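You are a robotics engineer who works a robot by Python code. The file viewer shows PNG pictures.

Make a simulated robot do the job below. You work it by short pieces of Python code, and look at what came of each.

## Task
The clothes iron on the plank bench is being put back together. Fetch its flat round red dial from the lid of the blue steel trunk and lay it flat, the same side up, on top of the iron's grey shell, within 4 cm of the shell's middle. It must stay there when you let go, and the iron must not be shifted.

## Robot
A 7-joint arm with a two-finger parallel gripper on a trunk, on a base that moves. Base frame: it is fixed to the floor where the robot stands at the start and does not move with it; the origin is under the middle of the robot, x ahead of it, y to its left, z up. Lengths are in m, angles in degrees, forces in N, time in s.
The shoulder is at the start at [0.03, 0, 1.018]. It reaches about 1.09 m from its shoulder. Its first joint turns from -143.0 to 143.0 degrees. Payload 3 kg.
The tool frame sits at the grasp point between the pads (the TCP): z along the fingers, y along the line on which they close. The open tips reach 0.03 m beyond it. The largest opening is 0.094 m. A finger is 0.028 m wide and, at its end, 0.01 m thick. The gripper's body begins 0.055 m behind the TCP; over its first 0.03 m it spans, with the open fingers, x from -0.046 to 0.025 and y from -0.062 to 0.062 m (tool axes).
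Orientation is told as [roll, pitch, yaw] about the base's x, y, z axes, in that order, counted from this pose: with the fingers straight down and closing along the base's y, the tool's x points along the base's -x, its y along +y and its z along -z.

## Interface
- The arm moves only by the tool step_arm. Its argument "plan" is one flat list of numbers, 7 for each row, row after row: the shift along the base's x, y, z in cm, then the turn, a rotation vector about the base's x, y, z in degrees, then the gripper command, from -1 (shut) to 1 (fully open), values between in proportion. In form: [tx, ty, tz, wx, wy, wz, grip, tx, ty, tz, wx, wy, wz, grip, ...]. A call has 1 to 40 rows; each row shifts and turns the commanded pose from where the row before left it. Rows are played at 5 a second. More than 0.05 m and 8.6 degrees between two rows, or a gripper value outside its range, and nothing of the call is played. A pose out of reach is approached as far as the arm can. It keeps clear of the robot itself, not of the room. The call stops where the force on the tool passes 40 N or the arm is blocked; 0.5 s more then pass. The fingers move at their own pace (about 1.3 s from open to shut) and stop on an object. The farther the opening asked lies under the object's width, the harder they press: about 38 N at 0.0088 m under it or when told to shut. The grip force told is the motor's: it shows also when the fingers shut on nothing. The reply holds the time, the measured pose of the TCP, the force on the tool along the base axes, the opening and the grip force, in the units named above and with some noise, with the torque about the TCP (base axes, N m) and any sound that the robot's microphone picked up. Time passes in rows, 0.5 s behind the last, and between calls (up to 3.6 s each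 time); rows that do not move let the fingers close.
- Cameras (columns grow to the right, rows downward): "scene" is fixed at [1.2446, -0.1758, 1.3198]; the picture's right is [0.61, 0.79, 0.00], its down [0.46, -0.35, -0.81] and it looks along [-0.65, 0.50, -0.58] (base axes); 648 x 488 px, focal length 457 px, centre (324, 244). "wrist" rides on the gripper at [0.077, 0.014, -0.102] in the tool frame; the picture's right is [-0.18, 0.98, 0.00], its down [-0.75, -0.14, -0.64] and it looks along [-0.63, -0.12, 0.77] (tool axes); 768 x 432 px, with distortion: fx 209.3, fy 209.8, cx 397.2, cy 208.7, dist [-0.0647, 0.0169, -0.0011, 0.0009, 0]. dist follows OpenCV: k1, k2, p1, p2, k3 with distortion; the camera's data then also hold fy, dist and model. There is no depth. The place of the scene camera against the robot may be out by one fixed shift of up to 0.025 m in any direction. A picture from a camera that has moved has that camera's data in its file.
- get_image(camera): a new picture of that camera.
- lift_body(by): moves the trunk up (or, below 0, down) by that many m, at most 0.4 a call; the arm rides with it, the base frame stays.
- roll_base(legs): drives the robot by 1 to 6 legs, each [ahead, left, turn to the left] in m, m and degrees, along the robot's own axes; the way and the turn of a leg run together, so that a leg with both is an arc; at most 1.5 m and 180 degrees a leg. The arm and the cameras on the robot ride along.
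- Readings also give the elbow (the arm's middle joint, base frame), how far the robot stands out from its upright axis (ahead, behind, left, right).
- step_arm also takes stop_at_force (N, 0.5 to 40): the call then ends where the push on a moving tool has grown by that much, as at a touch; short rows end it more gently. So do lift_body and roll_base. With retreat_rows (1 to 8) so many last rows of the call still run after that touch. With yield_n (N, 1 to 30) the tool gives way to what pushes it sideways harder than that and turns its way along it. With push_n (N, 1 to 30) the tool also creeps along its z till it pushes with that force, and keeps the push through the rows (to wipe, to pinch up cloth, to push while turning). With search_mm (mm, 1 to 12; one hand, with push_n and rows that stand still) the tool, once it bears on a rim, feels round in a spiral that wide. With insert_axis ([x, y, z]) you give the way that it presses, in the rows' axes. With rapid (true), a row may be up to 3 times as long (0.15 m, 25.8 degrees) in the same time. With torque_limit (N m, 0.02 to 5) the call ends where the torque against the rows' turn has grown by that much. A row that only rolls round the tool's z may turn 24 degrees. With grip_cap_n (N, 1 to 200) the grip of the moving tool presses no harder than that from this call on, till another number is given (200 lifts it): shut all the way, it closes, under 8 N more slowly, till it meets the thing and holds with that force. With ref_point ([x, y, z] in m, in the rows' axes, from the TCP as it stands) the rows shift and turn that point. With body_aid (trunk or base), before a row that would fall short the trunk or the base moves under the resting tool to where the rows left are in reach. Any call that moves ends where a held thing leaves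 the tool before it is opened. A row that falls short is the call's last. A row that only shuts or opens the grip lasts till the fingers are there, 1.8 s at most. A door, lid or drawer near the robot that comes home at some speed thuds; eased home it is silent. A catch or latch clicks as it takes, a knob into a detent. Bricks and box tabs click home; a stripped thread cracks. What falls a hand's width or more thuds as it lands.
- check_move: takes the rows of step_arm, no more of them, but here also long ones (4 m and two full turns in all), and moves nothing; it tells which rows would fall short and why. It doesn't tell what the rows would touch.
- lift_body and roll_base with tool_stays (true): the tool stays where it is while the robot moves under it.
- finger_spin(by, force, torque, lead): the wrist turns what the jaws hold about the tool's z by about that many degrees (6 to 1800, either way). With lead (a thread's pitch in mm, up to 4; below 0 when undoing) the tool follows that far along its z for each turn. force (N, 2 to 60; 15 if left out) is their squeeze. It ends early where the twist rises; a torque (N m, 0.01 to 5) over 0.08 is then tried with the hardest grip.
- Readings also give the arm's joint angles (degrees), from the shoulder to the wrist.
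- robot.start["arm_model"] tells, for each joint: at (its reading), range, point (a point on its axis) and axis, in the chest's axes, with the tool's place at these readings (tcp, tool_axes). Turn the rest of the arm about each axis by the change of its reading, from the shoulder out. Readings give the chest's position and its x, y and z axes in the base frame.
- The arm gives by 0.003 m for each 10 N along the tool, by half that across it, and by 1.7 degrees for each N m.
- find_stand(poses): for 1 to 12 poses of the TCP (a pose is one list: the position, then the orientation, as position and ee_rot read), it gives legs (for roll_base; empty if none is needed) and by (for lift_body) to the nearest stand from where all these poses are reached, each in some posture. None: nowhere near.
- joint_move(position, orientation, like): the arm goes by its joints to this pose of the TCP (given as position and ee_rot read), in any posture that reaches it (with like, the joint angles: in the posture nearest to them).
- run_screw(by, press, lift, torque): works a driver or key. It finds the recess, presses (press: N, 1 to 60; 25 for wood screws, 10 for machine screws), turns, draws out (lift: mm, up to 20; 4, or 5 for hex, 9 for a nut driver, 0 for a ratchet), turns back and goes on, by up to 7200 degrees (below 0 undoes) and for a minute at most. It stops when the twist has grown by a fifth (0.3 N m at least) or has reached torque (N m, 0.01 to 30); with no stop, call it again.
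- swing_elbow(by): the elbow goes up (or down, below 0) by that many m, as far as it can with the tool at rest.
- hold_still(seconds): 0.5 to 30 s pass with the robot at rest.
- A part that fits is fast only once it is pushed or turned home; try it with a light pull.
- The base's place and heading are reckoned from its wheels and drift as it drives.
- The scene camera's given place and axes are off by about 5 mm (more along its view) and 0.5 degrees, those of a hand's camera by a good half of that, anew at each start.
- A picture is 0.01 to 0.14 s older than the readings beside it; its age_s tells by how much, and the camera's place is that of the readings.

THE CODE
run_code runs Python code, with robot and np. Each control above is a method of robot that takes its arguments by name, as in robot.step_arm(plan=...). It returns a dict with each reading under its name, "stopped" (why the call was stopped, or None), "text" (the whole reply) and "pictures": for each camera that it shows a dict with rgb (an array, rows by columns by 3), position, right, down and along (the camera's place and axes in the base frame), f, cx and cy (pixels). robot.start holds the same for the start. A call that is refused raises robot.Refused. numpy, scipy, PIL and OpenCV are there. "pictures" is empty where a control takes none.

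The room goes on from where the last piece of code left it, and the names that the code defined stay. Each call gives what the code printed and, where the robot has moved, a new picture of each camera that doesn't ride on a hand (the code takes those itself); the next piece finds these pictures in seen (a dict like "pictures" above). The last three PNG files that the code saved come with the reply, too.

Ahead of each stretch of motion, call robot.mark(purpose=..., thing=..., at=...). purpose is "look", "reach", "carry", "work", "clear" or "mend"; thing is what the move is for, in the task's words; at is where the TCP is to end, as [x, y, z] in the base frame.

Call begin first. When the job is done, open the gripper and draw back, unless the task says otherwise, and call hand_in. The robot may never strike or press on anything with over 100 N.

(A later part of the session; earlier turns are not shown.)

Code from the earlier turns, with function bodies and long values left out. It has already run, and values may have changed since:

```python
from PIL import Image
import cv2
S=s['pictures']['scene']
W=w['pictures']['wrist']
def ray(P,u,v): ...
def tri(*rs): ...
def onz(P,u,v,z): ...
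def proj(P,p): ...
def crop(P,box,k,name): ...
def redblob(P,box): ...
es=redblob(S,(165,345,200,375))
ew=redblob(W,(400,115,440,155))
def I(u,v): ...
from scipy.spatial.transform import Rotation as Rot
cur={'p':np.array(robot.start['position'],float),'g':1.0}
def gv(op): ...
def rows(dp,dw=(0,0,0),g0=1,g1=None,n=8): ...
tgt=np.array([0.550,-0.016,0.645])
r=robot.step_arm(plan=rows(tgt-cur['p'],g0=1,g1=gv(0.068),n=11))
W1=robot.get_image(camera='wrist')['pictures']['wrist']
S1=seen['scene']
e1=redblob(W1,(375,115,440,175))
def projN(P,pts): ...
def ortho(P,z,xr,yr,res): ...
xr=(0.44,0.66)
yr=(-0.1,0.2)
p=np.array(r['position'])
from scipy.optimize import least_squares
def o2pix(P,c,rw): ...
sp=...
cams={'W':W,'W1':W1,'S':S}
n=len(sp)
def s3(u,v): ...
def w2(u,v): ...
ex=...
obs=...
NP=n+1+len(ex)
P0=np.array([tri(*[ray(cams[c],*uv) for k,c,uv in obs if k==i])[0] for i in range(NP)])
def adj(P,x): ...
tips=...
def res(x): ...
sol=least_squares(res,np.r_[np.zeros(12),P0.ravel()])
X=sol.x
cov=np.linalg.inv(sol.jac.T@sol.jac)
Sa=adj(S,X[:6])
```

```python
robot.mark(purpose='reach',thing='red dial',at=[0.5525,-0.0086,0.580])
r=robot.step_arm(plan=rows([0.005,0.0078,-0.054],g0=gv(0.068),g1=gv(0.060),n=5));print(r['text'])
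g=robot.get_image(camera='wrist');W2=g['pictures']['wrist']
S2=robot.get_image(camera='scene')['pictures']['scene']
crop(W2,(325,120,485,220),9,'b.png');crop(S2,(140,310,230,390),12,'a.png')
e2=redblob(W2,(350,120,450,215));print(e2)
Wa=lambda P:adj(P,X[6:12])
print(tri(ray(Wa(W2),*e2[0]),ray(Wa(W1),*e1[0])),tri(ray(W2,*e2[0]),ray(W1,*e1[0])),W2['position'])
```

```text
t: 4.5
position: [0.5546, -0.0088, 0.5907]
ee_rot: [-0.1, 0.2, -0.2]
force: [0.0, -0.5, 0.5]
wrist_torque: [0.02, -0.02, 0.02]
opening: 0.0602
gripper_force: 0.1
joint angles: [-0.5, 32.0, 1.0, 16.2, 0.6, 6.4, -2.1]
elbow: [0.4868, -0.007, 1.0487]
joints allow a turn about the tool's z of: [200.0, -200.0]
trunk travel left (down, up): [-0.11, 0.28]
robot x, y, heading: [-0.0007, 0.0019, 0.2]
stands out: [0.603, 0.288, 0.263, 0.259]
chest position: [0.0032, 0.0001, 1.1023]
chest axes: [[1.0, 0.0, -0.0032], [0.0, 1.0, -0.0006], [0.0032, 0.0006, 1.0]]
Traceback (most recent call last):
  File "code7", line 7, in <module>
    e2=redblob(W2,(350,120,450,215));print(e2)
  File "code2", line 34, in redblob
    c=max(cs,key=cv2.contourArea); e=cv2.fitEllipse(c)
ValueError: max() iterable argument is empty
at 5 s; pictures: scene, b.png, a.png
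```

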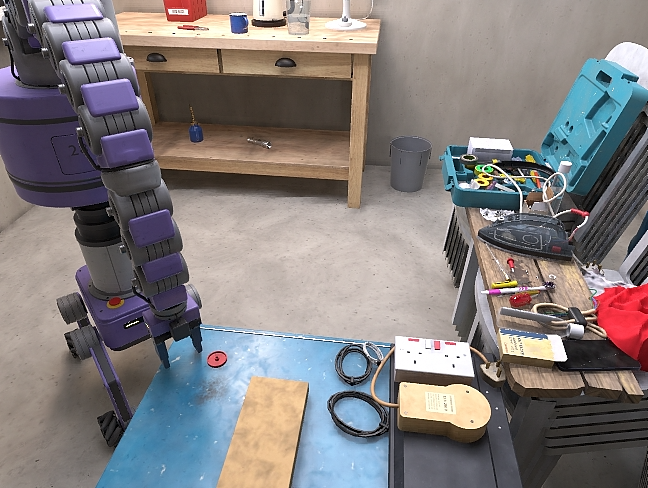

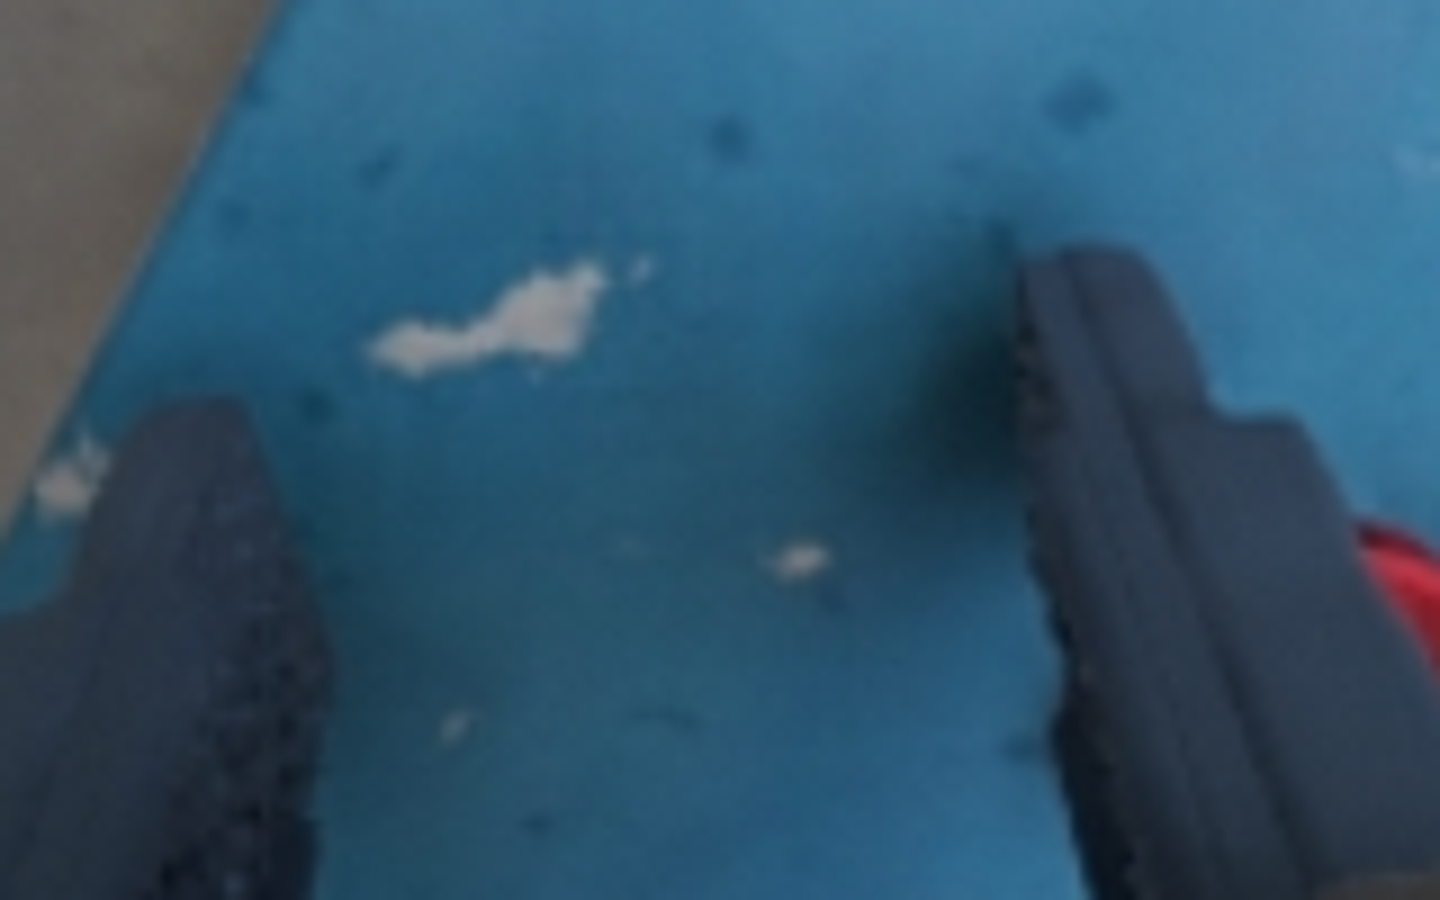

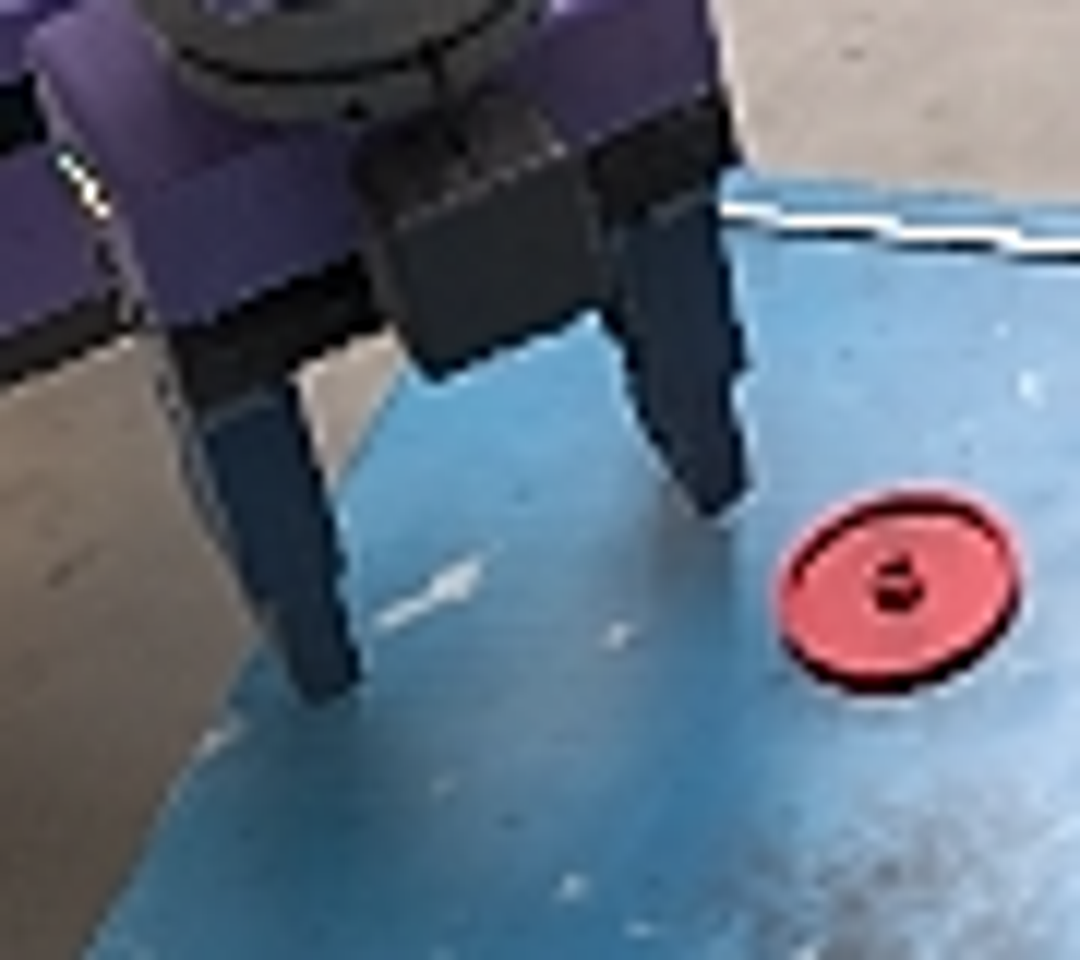

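```python
Wa=lambda P:adj(P,X[6:12])
S3=robot.get_image(camera='scene')['pictures']['scene']
for P in (S2,seen['scene'],S3):
    e=redblob(P,(203,345,235,375));print(e,onz(adj(P,X[:6]),*e[0],.5534))
print('old',onz(Sa,*es[0],.5534))
Image.fromarray(W2['rgb']).resize((1536,864),Image.LANCZOS).save('w.png')
c1=lambda u,v:(325+u/9-.5,110+v/9-.5);c2=lambda u,v:(325+u/9-.5,120+v/9-.5)
for a,b in [((797,68),(728,138)),((1066,40),(1080,103)),((565,565),(456,725)),((630,654),(538,823)),((465,288),(315,403)),((524,91),(378,166))]:
    print(tri(ray(Wa(W1),*c1(*a)),ray(Wa(W2),*c2(*b))))
Image.fromarray(np.hstack([ortho(P,.55,xr,yr,.0004) for P in (Wa(W2),adj(S3,X[:6]))])).save('o.png')
```

```text
((214.45245456695557, 358.43292331695557), (14.834627151489258, 20.317846298217773), 71.9731216430664) [0.5893 0.0455 0.5534]
((216.54934120178223, 358.44824981689453), (14.792107582092285, 20.139236450195312), 71.38790893554688) [0.592  0.049  0.5534]
((221.64717483520508, 358.4030590057373), (14.932287216186523, 19.967300415039062), 74.13655853271484) [0.5984 0.0577 0.5534]
old [ 0.5516 -0.0082  0.5534]
(array([0.5233, 0.0015, 0.5598]), [7.467757732586317e-05, 7.46775773257619e-05])
(array([0.5249, 0.0273, 0.5612]), [4.334603377326024e-05, 4.3346033773269346e-05])
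(array([ 0.5761, -0.0335,  0.555 ]), [0.0001452346689386903, 0.00014523466893864552])
(array([ 0.5898, -0.0285,  0.5548]), [1.0150627220035752e-05, 1.0150627219999176e-05])
(array([ 0.5413, -0.037 ,  0.5539]), [0.00017773742607599992, 0.00017773742607601588])
(array([ 0.522 , -0.0258,  0.555 ]), [0.00023596865820748111, 0.00023596865820763672])
at 5 s; pictures: w.png, o.png
```

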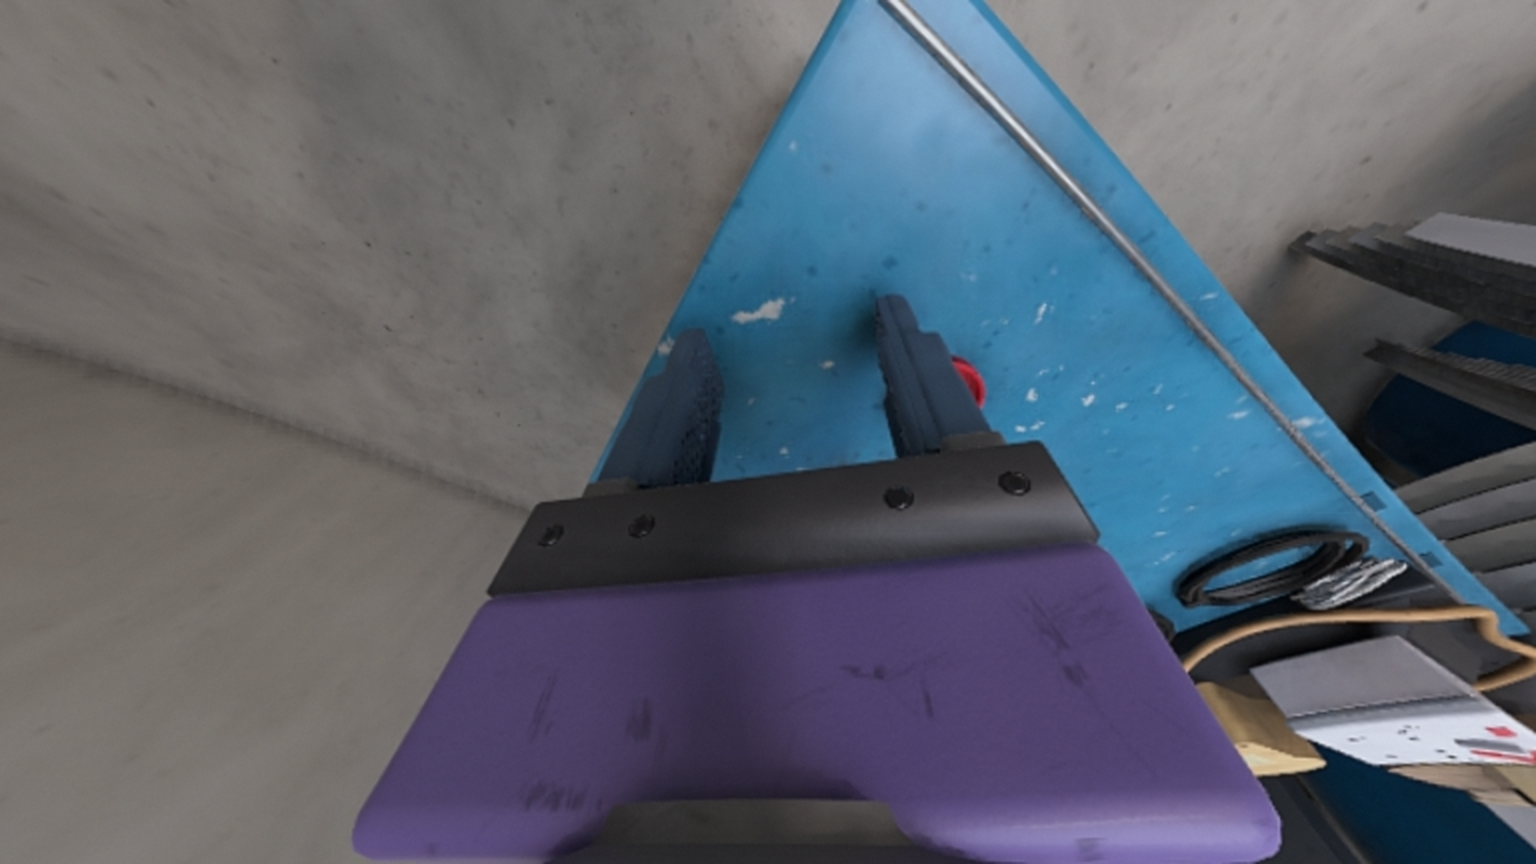

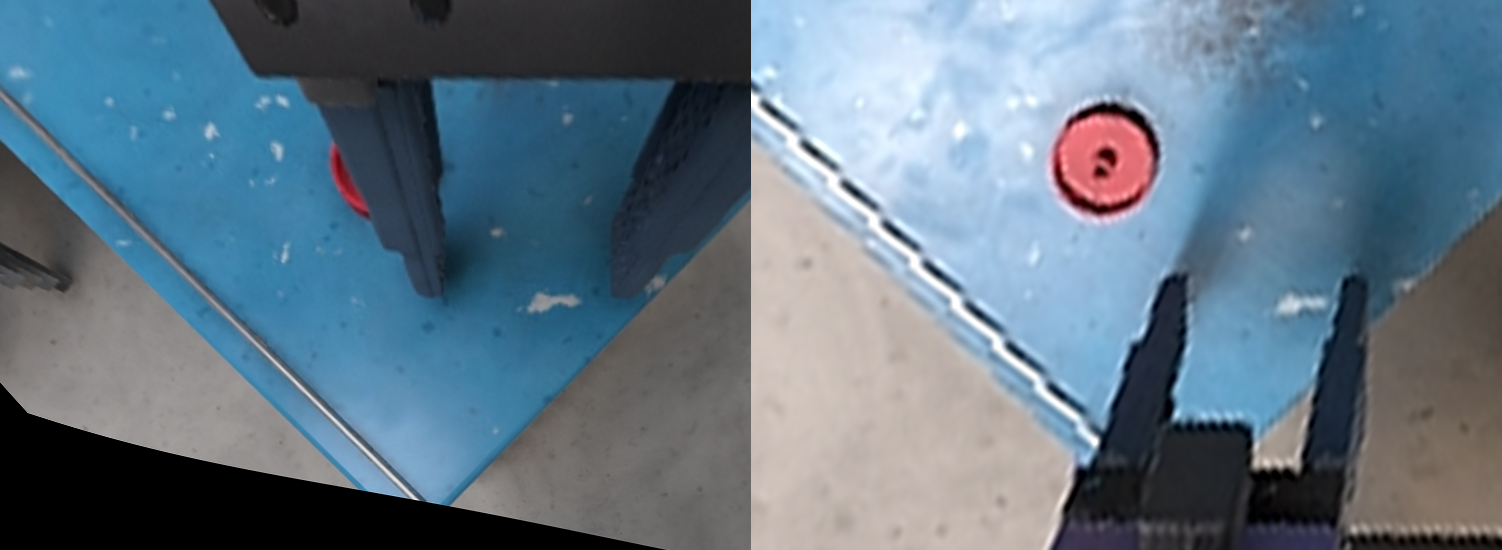

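```python
def dialS():
    g=robot.get_image(camera='scene');P=g['pictures']['scene']
    a=P['rgb'][330:420,150:330].astype(float)
    m=((a[...,0]-a[...,1])>70)
    vv,uu=np.nonzero(m);u=int(np.median(uu))+150;v=int(np.median(vv))+330
    e=redblob(P,(u-14,v-11,u+15,v+12))
    return g.get('t'),e,onz(adj(P,X[:6]),*e[0],.5534),P
print(dialS()[:3])
r=robot.hold_still(seconds=0.5);print(r['position'],r['force'])
print(dialS()[:3]);d=dialS();print(d[:3])
crop(d[3],(150,310,270,390),10,'a.png')
```

```text
(None, ((221.64717388153076, 358.4030590057373), (14.932287216186523, 19.967300415039062), 74.13655853271484), array([0.5984, 0.0577, 0.5534]))
[0.5536, -0.0085, 0.593] [-0.5, 0.1, 0.6]
(None, ((221.64717388153076, 358.4030590057373), (14.932287216186523, 19.967300415039062), 74.13655853271484), array([0.5984, 0.0577, 0.5534]))
(None, ((221.64717388153076, 358.4030590057373), (14.932287216186523, 19.967300415039062), 74.13655853271484), array([0.5984, 0.0577, 0.5534]))
at 5 s; pictures: scene, a.png
```

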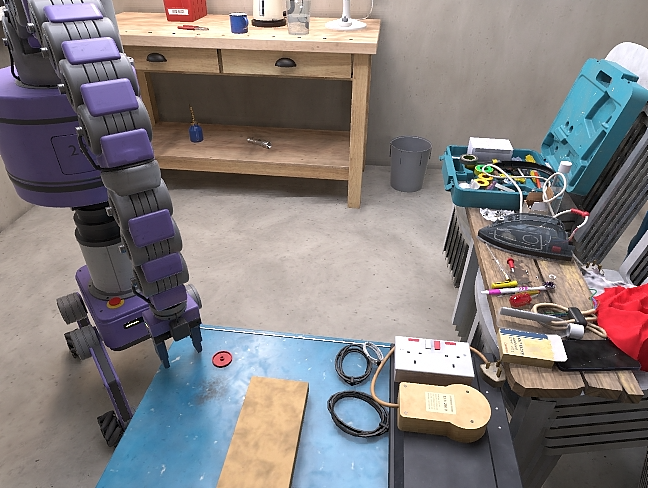

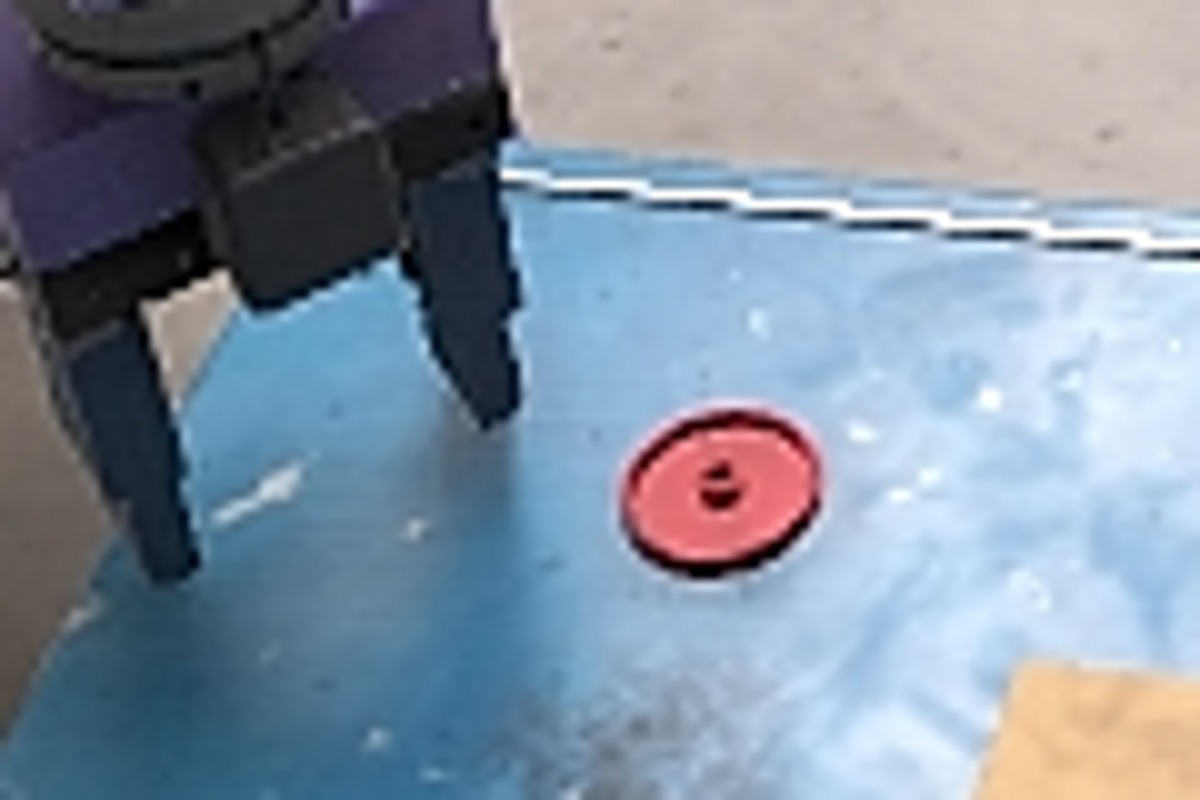

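```python
def path(pts,gs=None,g=None):
    pl=[]
    for i in range(1,len(pts)):
        pl+=list((pts[i]-pts[i-1])*100)+[0,0,0,g if gs is None else gs[i]]
    return [float(x) for x in pl]
dp=np.array([0.5988-0.5536,0.0575+0.0085,0.001])
t=np.linspace(0,1,8);s=t**3*(10-15*t+6*t*t)
pts=[dp*si+np.array([0,0,0.018*np.sin(np.pi*ti)]) for si,ti in zip(s,t)]
robot.mark(purpose='mend',thing='red dial',at=[0.5988,0.0575,0.594])
r=robot.step_arm(plan=path(pts,g=gv(0.060)));print(r['text'])
W3=robot.get_image(camera='wrist')['pictures']['wrist']
d=dialS();print(d[:3])
crop(W3,(325,120,485,220),9,'b.png');crop(d[3],(175,310,265,390),12,'a.png')
e3=redblob(W3,(350,120,450,215));print(e3,onz(Wa(W3),*e3[0],.5534),tri(ray(Wa(W3),*e3[0]),ray(Sa,*d[1][0])),W3['position'])
```

```text
t: 7.1
position: [0.5988, 0.059, 0.5918]
ee_rot: [-0.1, 0.1, -0.2]
force: [-0.4, -0.4, -0.4]
wrist_torque: [-0.01, -0.02, 0.02]
opening: 0.0602
gripper_force: 0.0
joint angles: [-6.6, 33.6, 0.5, 12.0, 0.3, 10.3, 5.4]
elbow: [0.494, 0.048, 1.0307]
joints allow a turn about the tool's z of: [180.0, -200.0]
trunk travel left (down, up): [-0.11, 0.28]
robot x, y, heading: [-0.0007, 0.0019, 0.2]
stands out: [0.652, 0.288, 0.264, 0.259]
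chest position: [0.0029, 0.0017, 1.1014]
chest axes: [[1.0, 0.0, -0.003], [0.0, 1.0, -0.001], [0.003, 0.001, 1.0]]
(None, ((221.77586555480957, 358.46334743499756), (14.460305213928223, 20.093412399291992), 73.0384521484375), array([0.5987, 0.0578, 0.5534]))
((397.54311752319336, 171.06434631347656), (48.388545989990234, 52.46726989746094), 86.61196899414062) [0.5983 0.0569 0.5534] (array([0.5985, 0.0574, 0.5533]), [0.00047688700331479934, 0.00047688700331474545]) [0.5207 0.0725 0.6956]
at 7 s; pictures: scene, b.png, a.png
```

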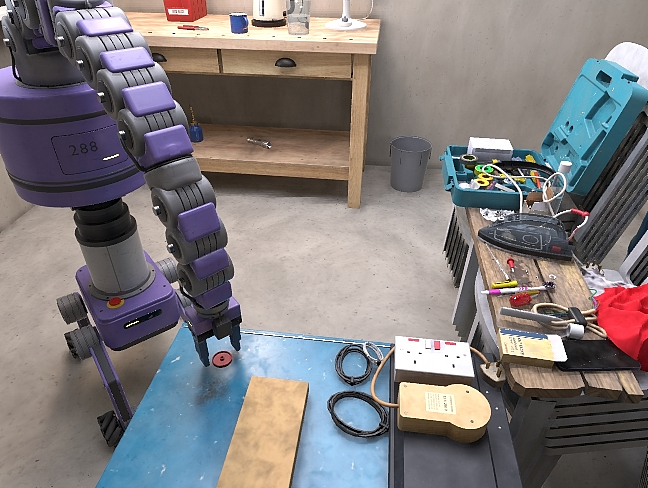

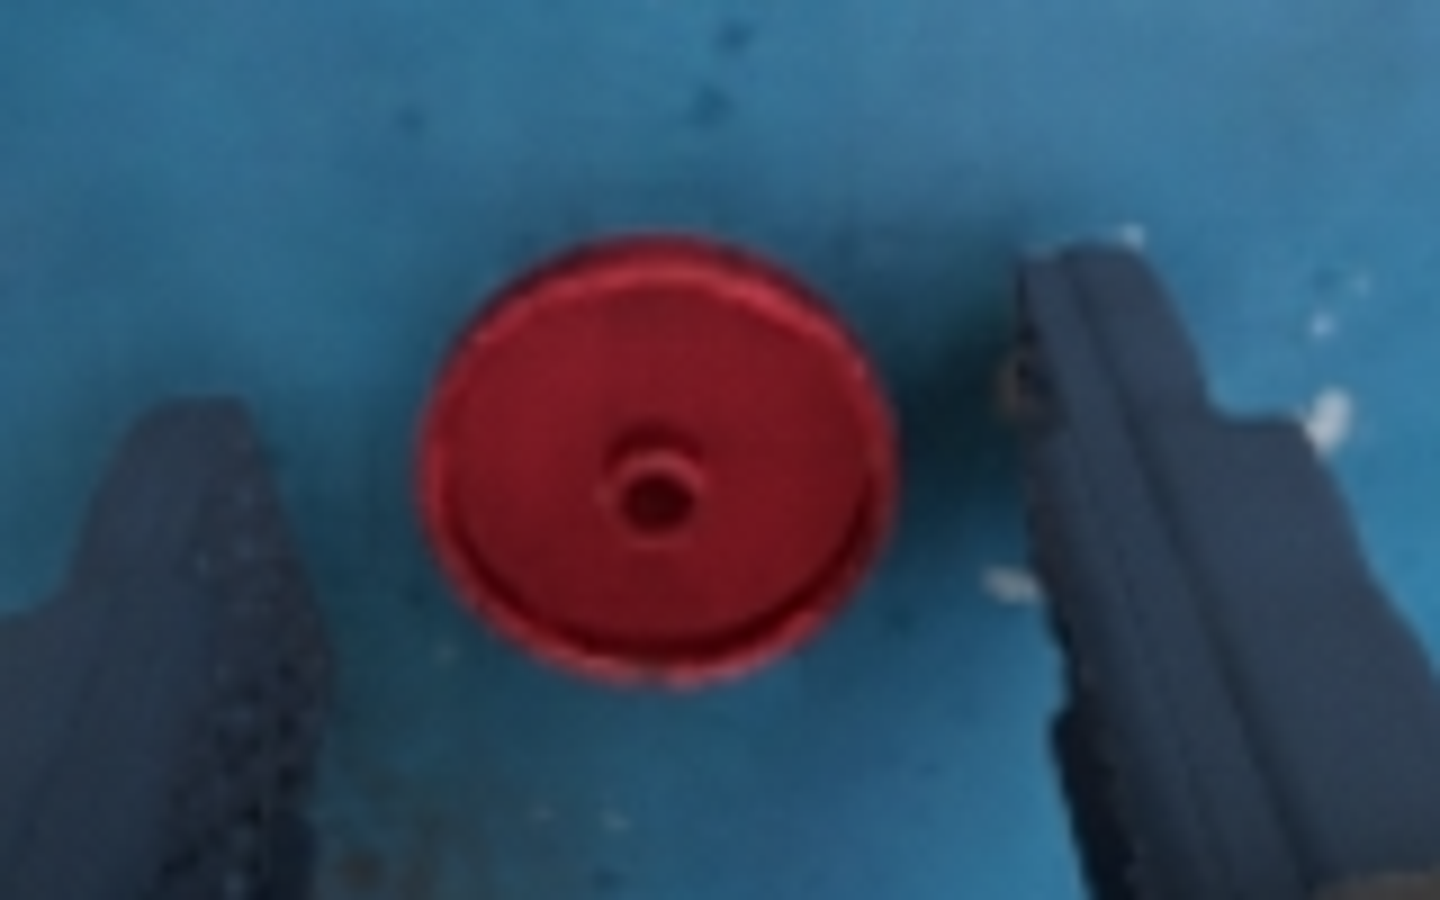

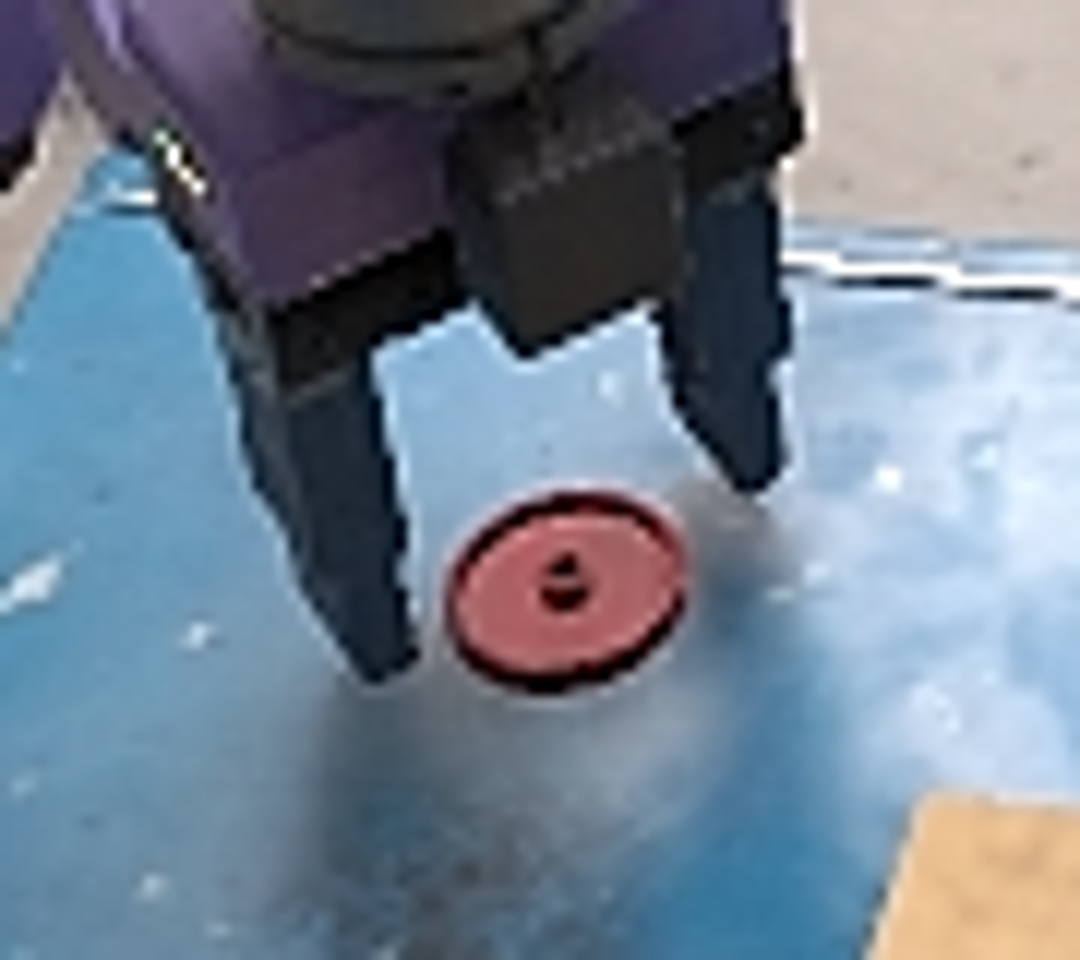

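```python
robot.mark(purpose='reach',thing='red dial',at=[0.5988,0.0578,0.581])
G=gv(0.060)
pl=[0.02,-0.06,-0.35,0,0,0,G]+[0.02,-0.04,-0.25,0,0,0,G]+[0,0,-0.15,0,0,0,G]*9+[0,0,0.12,0,0,0,G]
r=robot.step_arm(plan=pl,stop_at_force=2.5,retreat_rows=1);print(r['text'])
W4=robot.get_image(camera='wrist')['pictures']['wrist']
d=dialS();print(d[:3])
crop(W4,(325,120,485,220),9,'b.png');crop(d[3],(175,310,265,390),12,'a.png');print(W4['position'])
```

```text
t: 9.9
position: [0.6001, 0.0565, 0.58]
ee_rot: [-0.1, 0.1, -0.2]
force: [-0.3, -0.3, 0.0]
wrist_torque: [-0.02, 0.01, 0.02]
opening: 0.0602
gripper_force: 0.2
joint angles: [-6.4, 34.4, 0.5, 11.3, 0.4, 10.5, 5.2]
elbow: [0.4951, 0.0468, 1.0178]
joints allow a turn about the tool's z of: [180.0, -190.0]
a touch in row 9; it went on from row 12
trunk travel left (down, up): [-0.11, 0.28]
robot x, y, heading: [-0.0007, 0.0019, 0.2]
stands out: [0.652, 0.288, 0.264, 0.259]
chest position: [0.0029, 0.0016, 1.1014]
chest axes: [[1.0, 0.0, -0.0031], [0.0, 1.0, -0.001], [0.0031, 0.001, 1.0]]
(None, ((221.8926124572754, 358.3811922073364), (14.303388595581055, 20.379478454589844), 73.42454528808594), array([0.5986, 0.0581, 0.5534]))
[0.5215 0.0707 0.6818]
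at 10 s; pictures: scene, b.png, a.png
```

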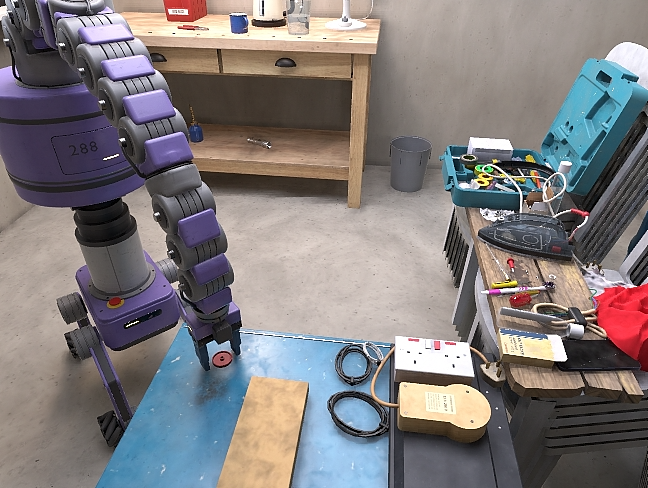

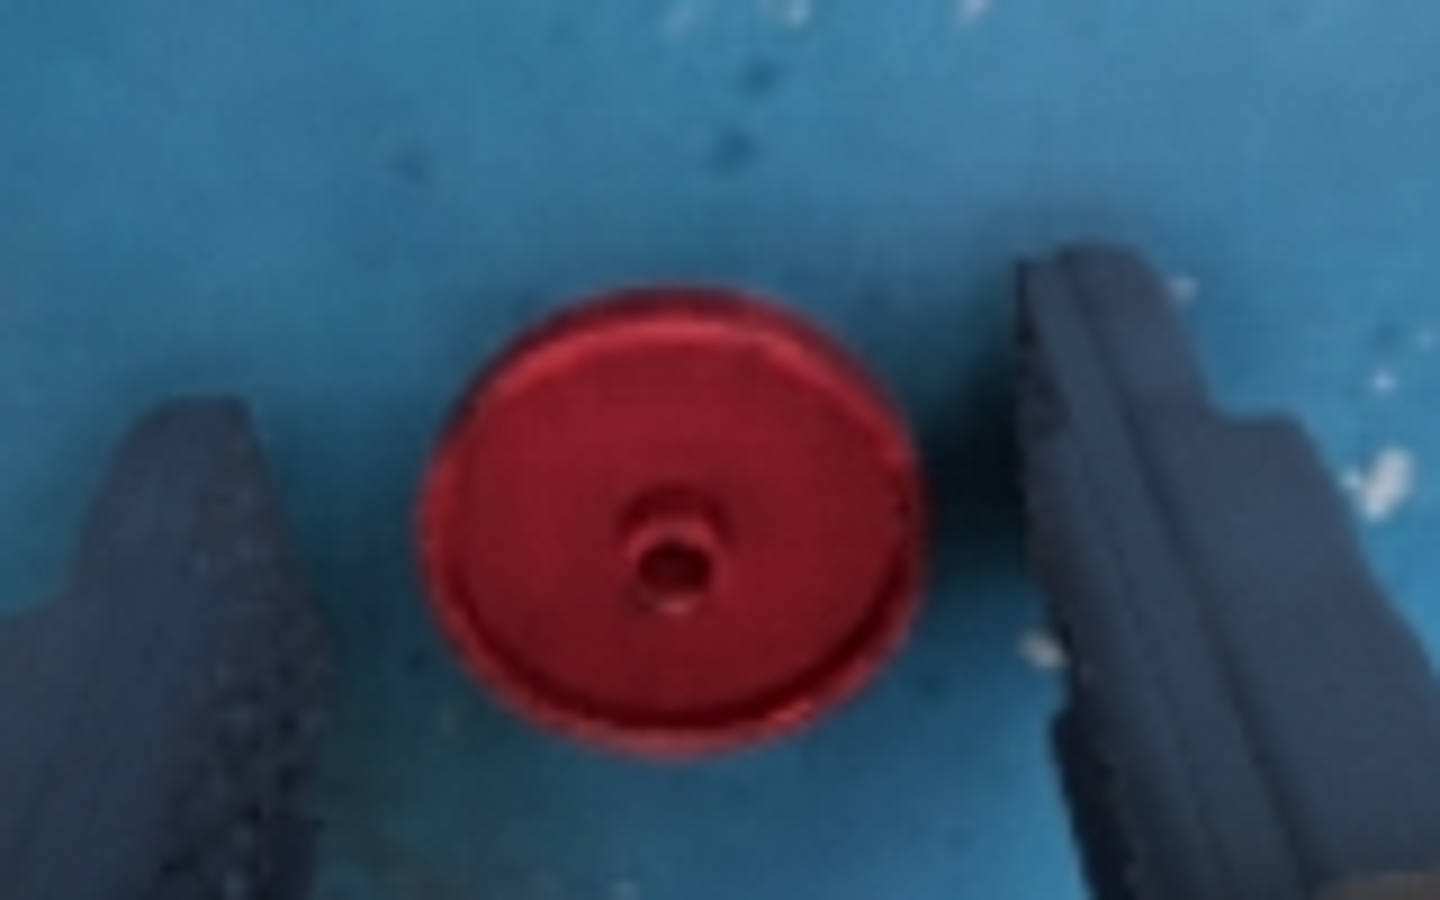

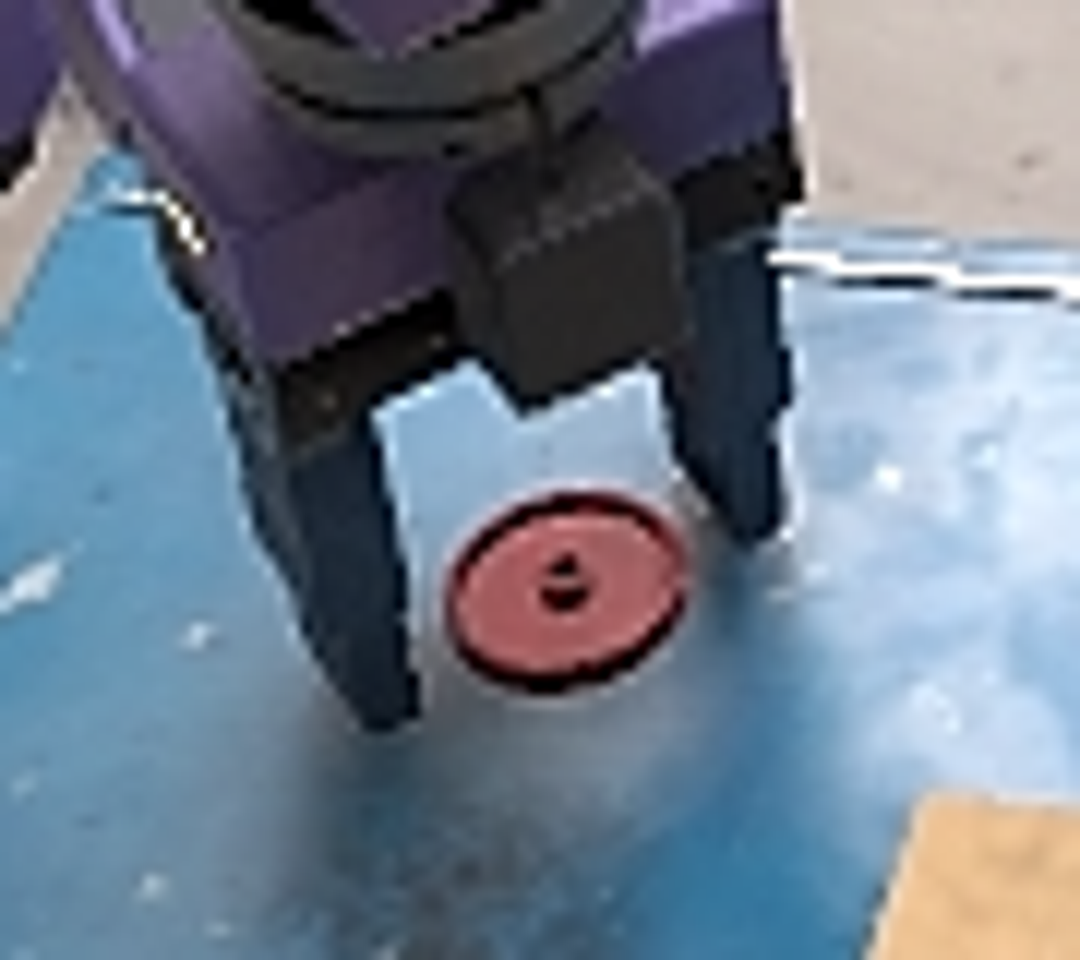

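```python
r=robot.step_arm(plan=[0,0,0,0,0,0,-1],grip_cap_n=15);print(r['text'])
W5=robot.get_image(camera='wrist')['pictures']['wrist']
d=dialS();print(d[:3])
crop(W5,(325,120,485,220),9,'b.png');crop(d[3],(175,310,265,390),12,'a.png');print(W5['position'])
for n_,uv,z in [('nose',(222,545),.62),('rear near',(970,730),.62),('mid near',(560,680),.62),('top',(620,440),.68),('top',(620,440),.66),('far',(600,345),.68),('far',(600,345),.66)]:
    print(n_,onz(Sa,*I(*uv),z))
for x in (.65,.7,.75,.8,.85):
    print(x,robot.check_move(plan=[(x-.6)*100,-5,25,0,0,0,-1,0,0,-15,0,0,0,-1])['text'])
```

```text
t: 11.5
position: [0.5996, 0.0564, 0.5826]
ee_rot: [0.0, 0.1, -0.2]
force: [-0.6, -0.7, -0.2]
mean force: [0.32, 0.24, -0.16]
wrist_torque: [0.01, -0.01, -0.03]
opening: 0.0403
gripper_force: 12.9
joint angles: [-6.3, 34.4, 0.5, 11.3, 0.4, 10.5, 5.1]
elbow: [0.4942, 0.0474, 1.0212]
joints allow a turn about the tool's z of: [180.0, -190.0]
trunk travel left (down, up): [-0.11, 0.28]
robot x, y, heading: [-0.0007, 0.0019, 0.2]
stands out: [0.652, 0.288, 0.264, 0.259]
chest position: [0.0029, 0.0017, 1.1014]
chest axes: [[1.0, 0.0, -0.0031], [0.0, 1.0, -0.001], [0.0031, 0.001, 1.0]]
numpy/_core/fromnumeric.py:3860: RuntimeWarning: Mean of empty slice.
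  return _methods._mean(a, axis=axis, dtype=dtype,
numpy/_core/_methods.py:144: RuntimeWarning: invalid value encountered in scalar divide
  ret = ret.dtype.type(ret / rcount)
Traceback (most recent call last):
  File "code12", line 4, in <module>
    d=dialS();print(d[:3])
  File "code9", line 6, in dialS
    vv,uu=np.nonzero(m);u=int(np.median(uu))+150;v=int(np.median(vv))+330
                          ~~~^^^^^^^^^^^^^^^
ValueError: cannot convert float NaN to integer
at 12 s; pictures: scene
```

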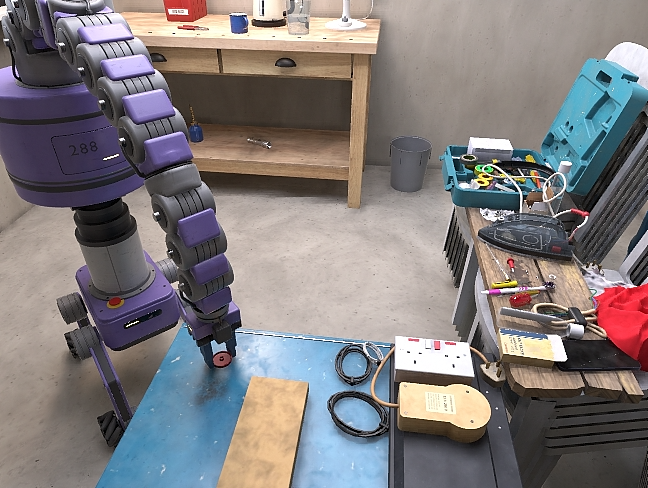

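```python
crop(W5,(325,120,485,220),9,'b.png');crop(seen['scene'],(175,310,265,390),12,'a.png');print(W5['position'])
for n_,uv,z in [('nose',(222,545),.62),('rear near',(970,730),.62),('mid near',(560,680),.62),('top',(620,440),.68),('top',(620,440),.66),('far',(600,345),.68),('far',(600,345),.66)]:
    print(n_,onz(Sa,*I(*uv),z))
for x in (.65,.7,.75,.8,.85):
    print(x,robot.check_move(plan=[(x-.6)*100,-5,25,0,0,0,-1,0,0,-15,0,0,0,-1])['text'])
Image.fromarray(np.hstack([ortho(Sa,.62,(0.2,1.2),(0.0,1.3),.0015),ortho(Wa(W),.62,(0.2,1.2),(0.0,1.3),.0015)])).save('o.png')
```

```text
[0.5224 0.0712 0.6828]
nose [0.6936 0.7753 0.62  ]
rear near [0.8988 0.8801 0.62  ]
mid near [0.806  0.7995 0.62  ]
top [0.7802 0.8453 0.68  ]
top [0.7657 0.8775 0.66  ]
far [0.7428 0.8924 0.68  ]
far [0.7272 0.9261 0.66  ]
0.65 every row is in reach
0.7 every row is in reach
0.75 would fall short: row 2 (row 2: joint 2 at its end (1 is at the shoulder); short by 0.084 m and 0.0 degrees; the last pose is in reach with the trunk moved by -0.1 m; with body_aid the robot looks for a place from which the rows are in reach)
0.8 would fall short: row 1, 2 (row 1: joint 2 at its end (1 is at the shoulder); short by 0.077 m and 0.0 degrees; no clear posture reaches the last pose from here; it does with the base 0.1 m ahead and 0.0 to the left; it does with the tool turned by [0.0, -30.0, 0.0] degrees about the base axes; with body_aid the robot looks for a place from which the rows are in reach)
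0.85 would fall short: row 1, 2 (row 1: joint 2 at its end (1 is at the shoulder); short by 0.162 m and 0.0 degrees; no clear posture reaches the last pose from here; it does with the base 0.2 m ahead and 0.0 to the left; with body_aid the robot looks for a place from which the rows are in reach)
at 12 s; pictures: scene, b.png, a.png, o.png
```

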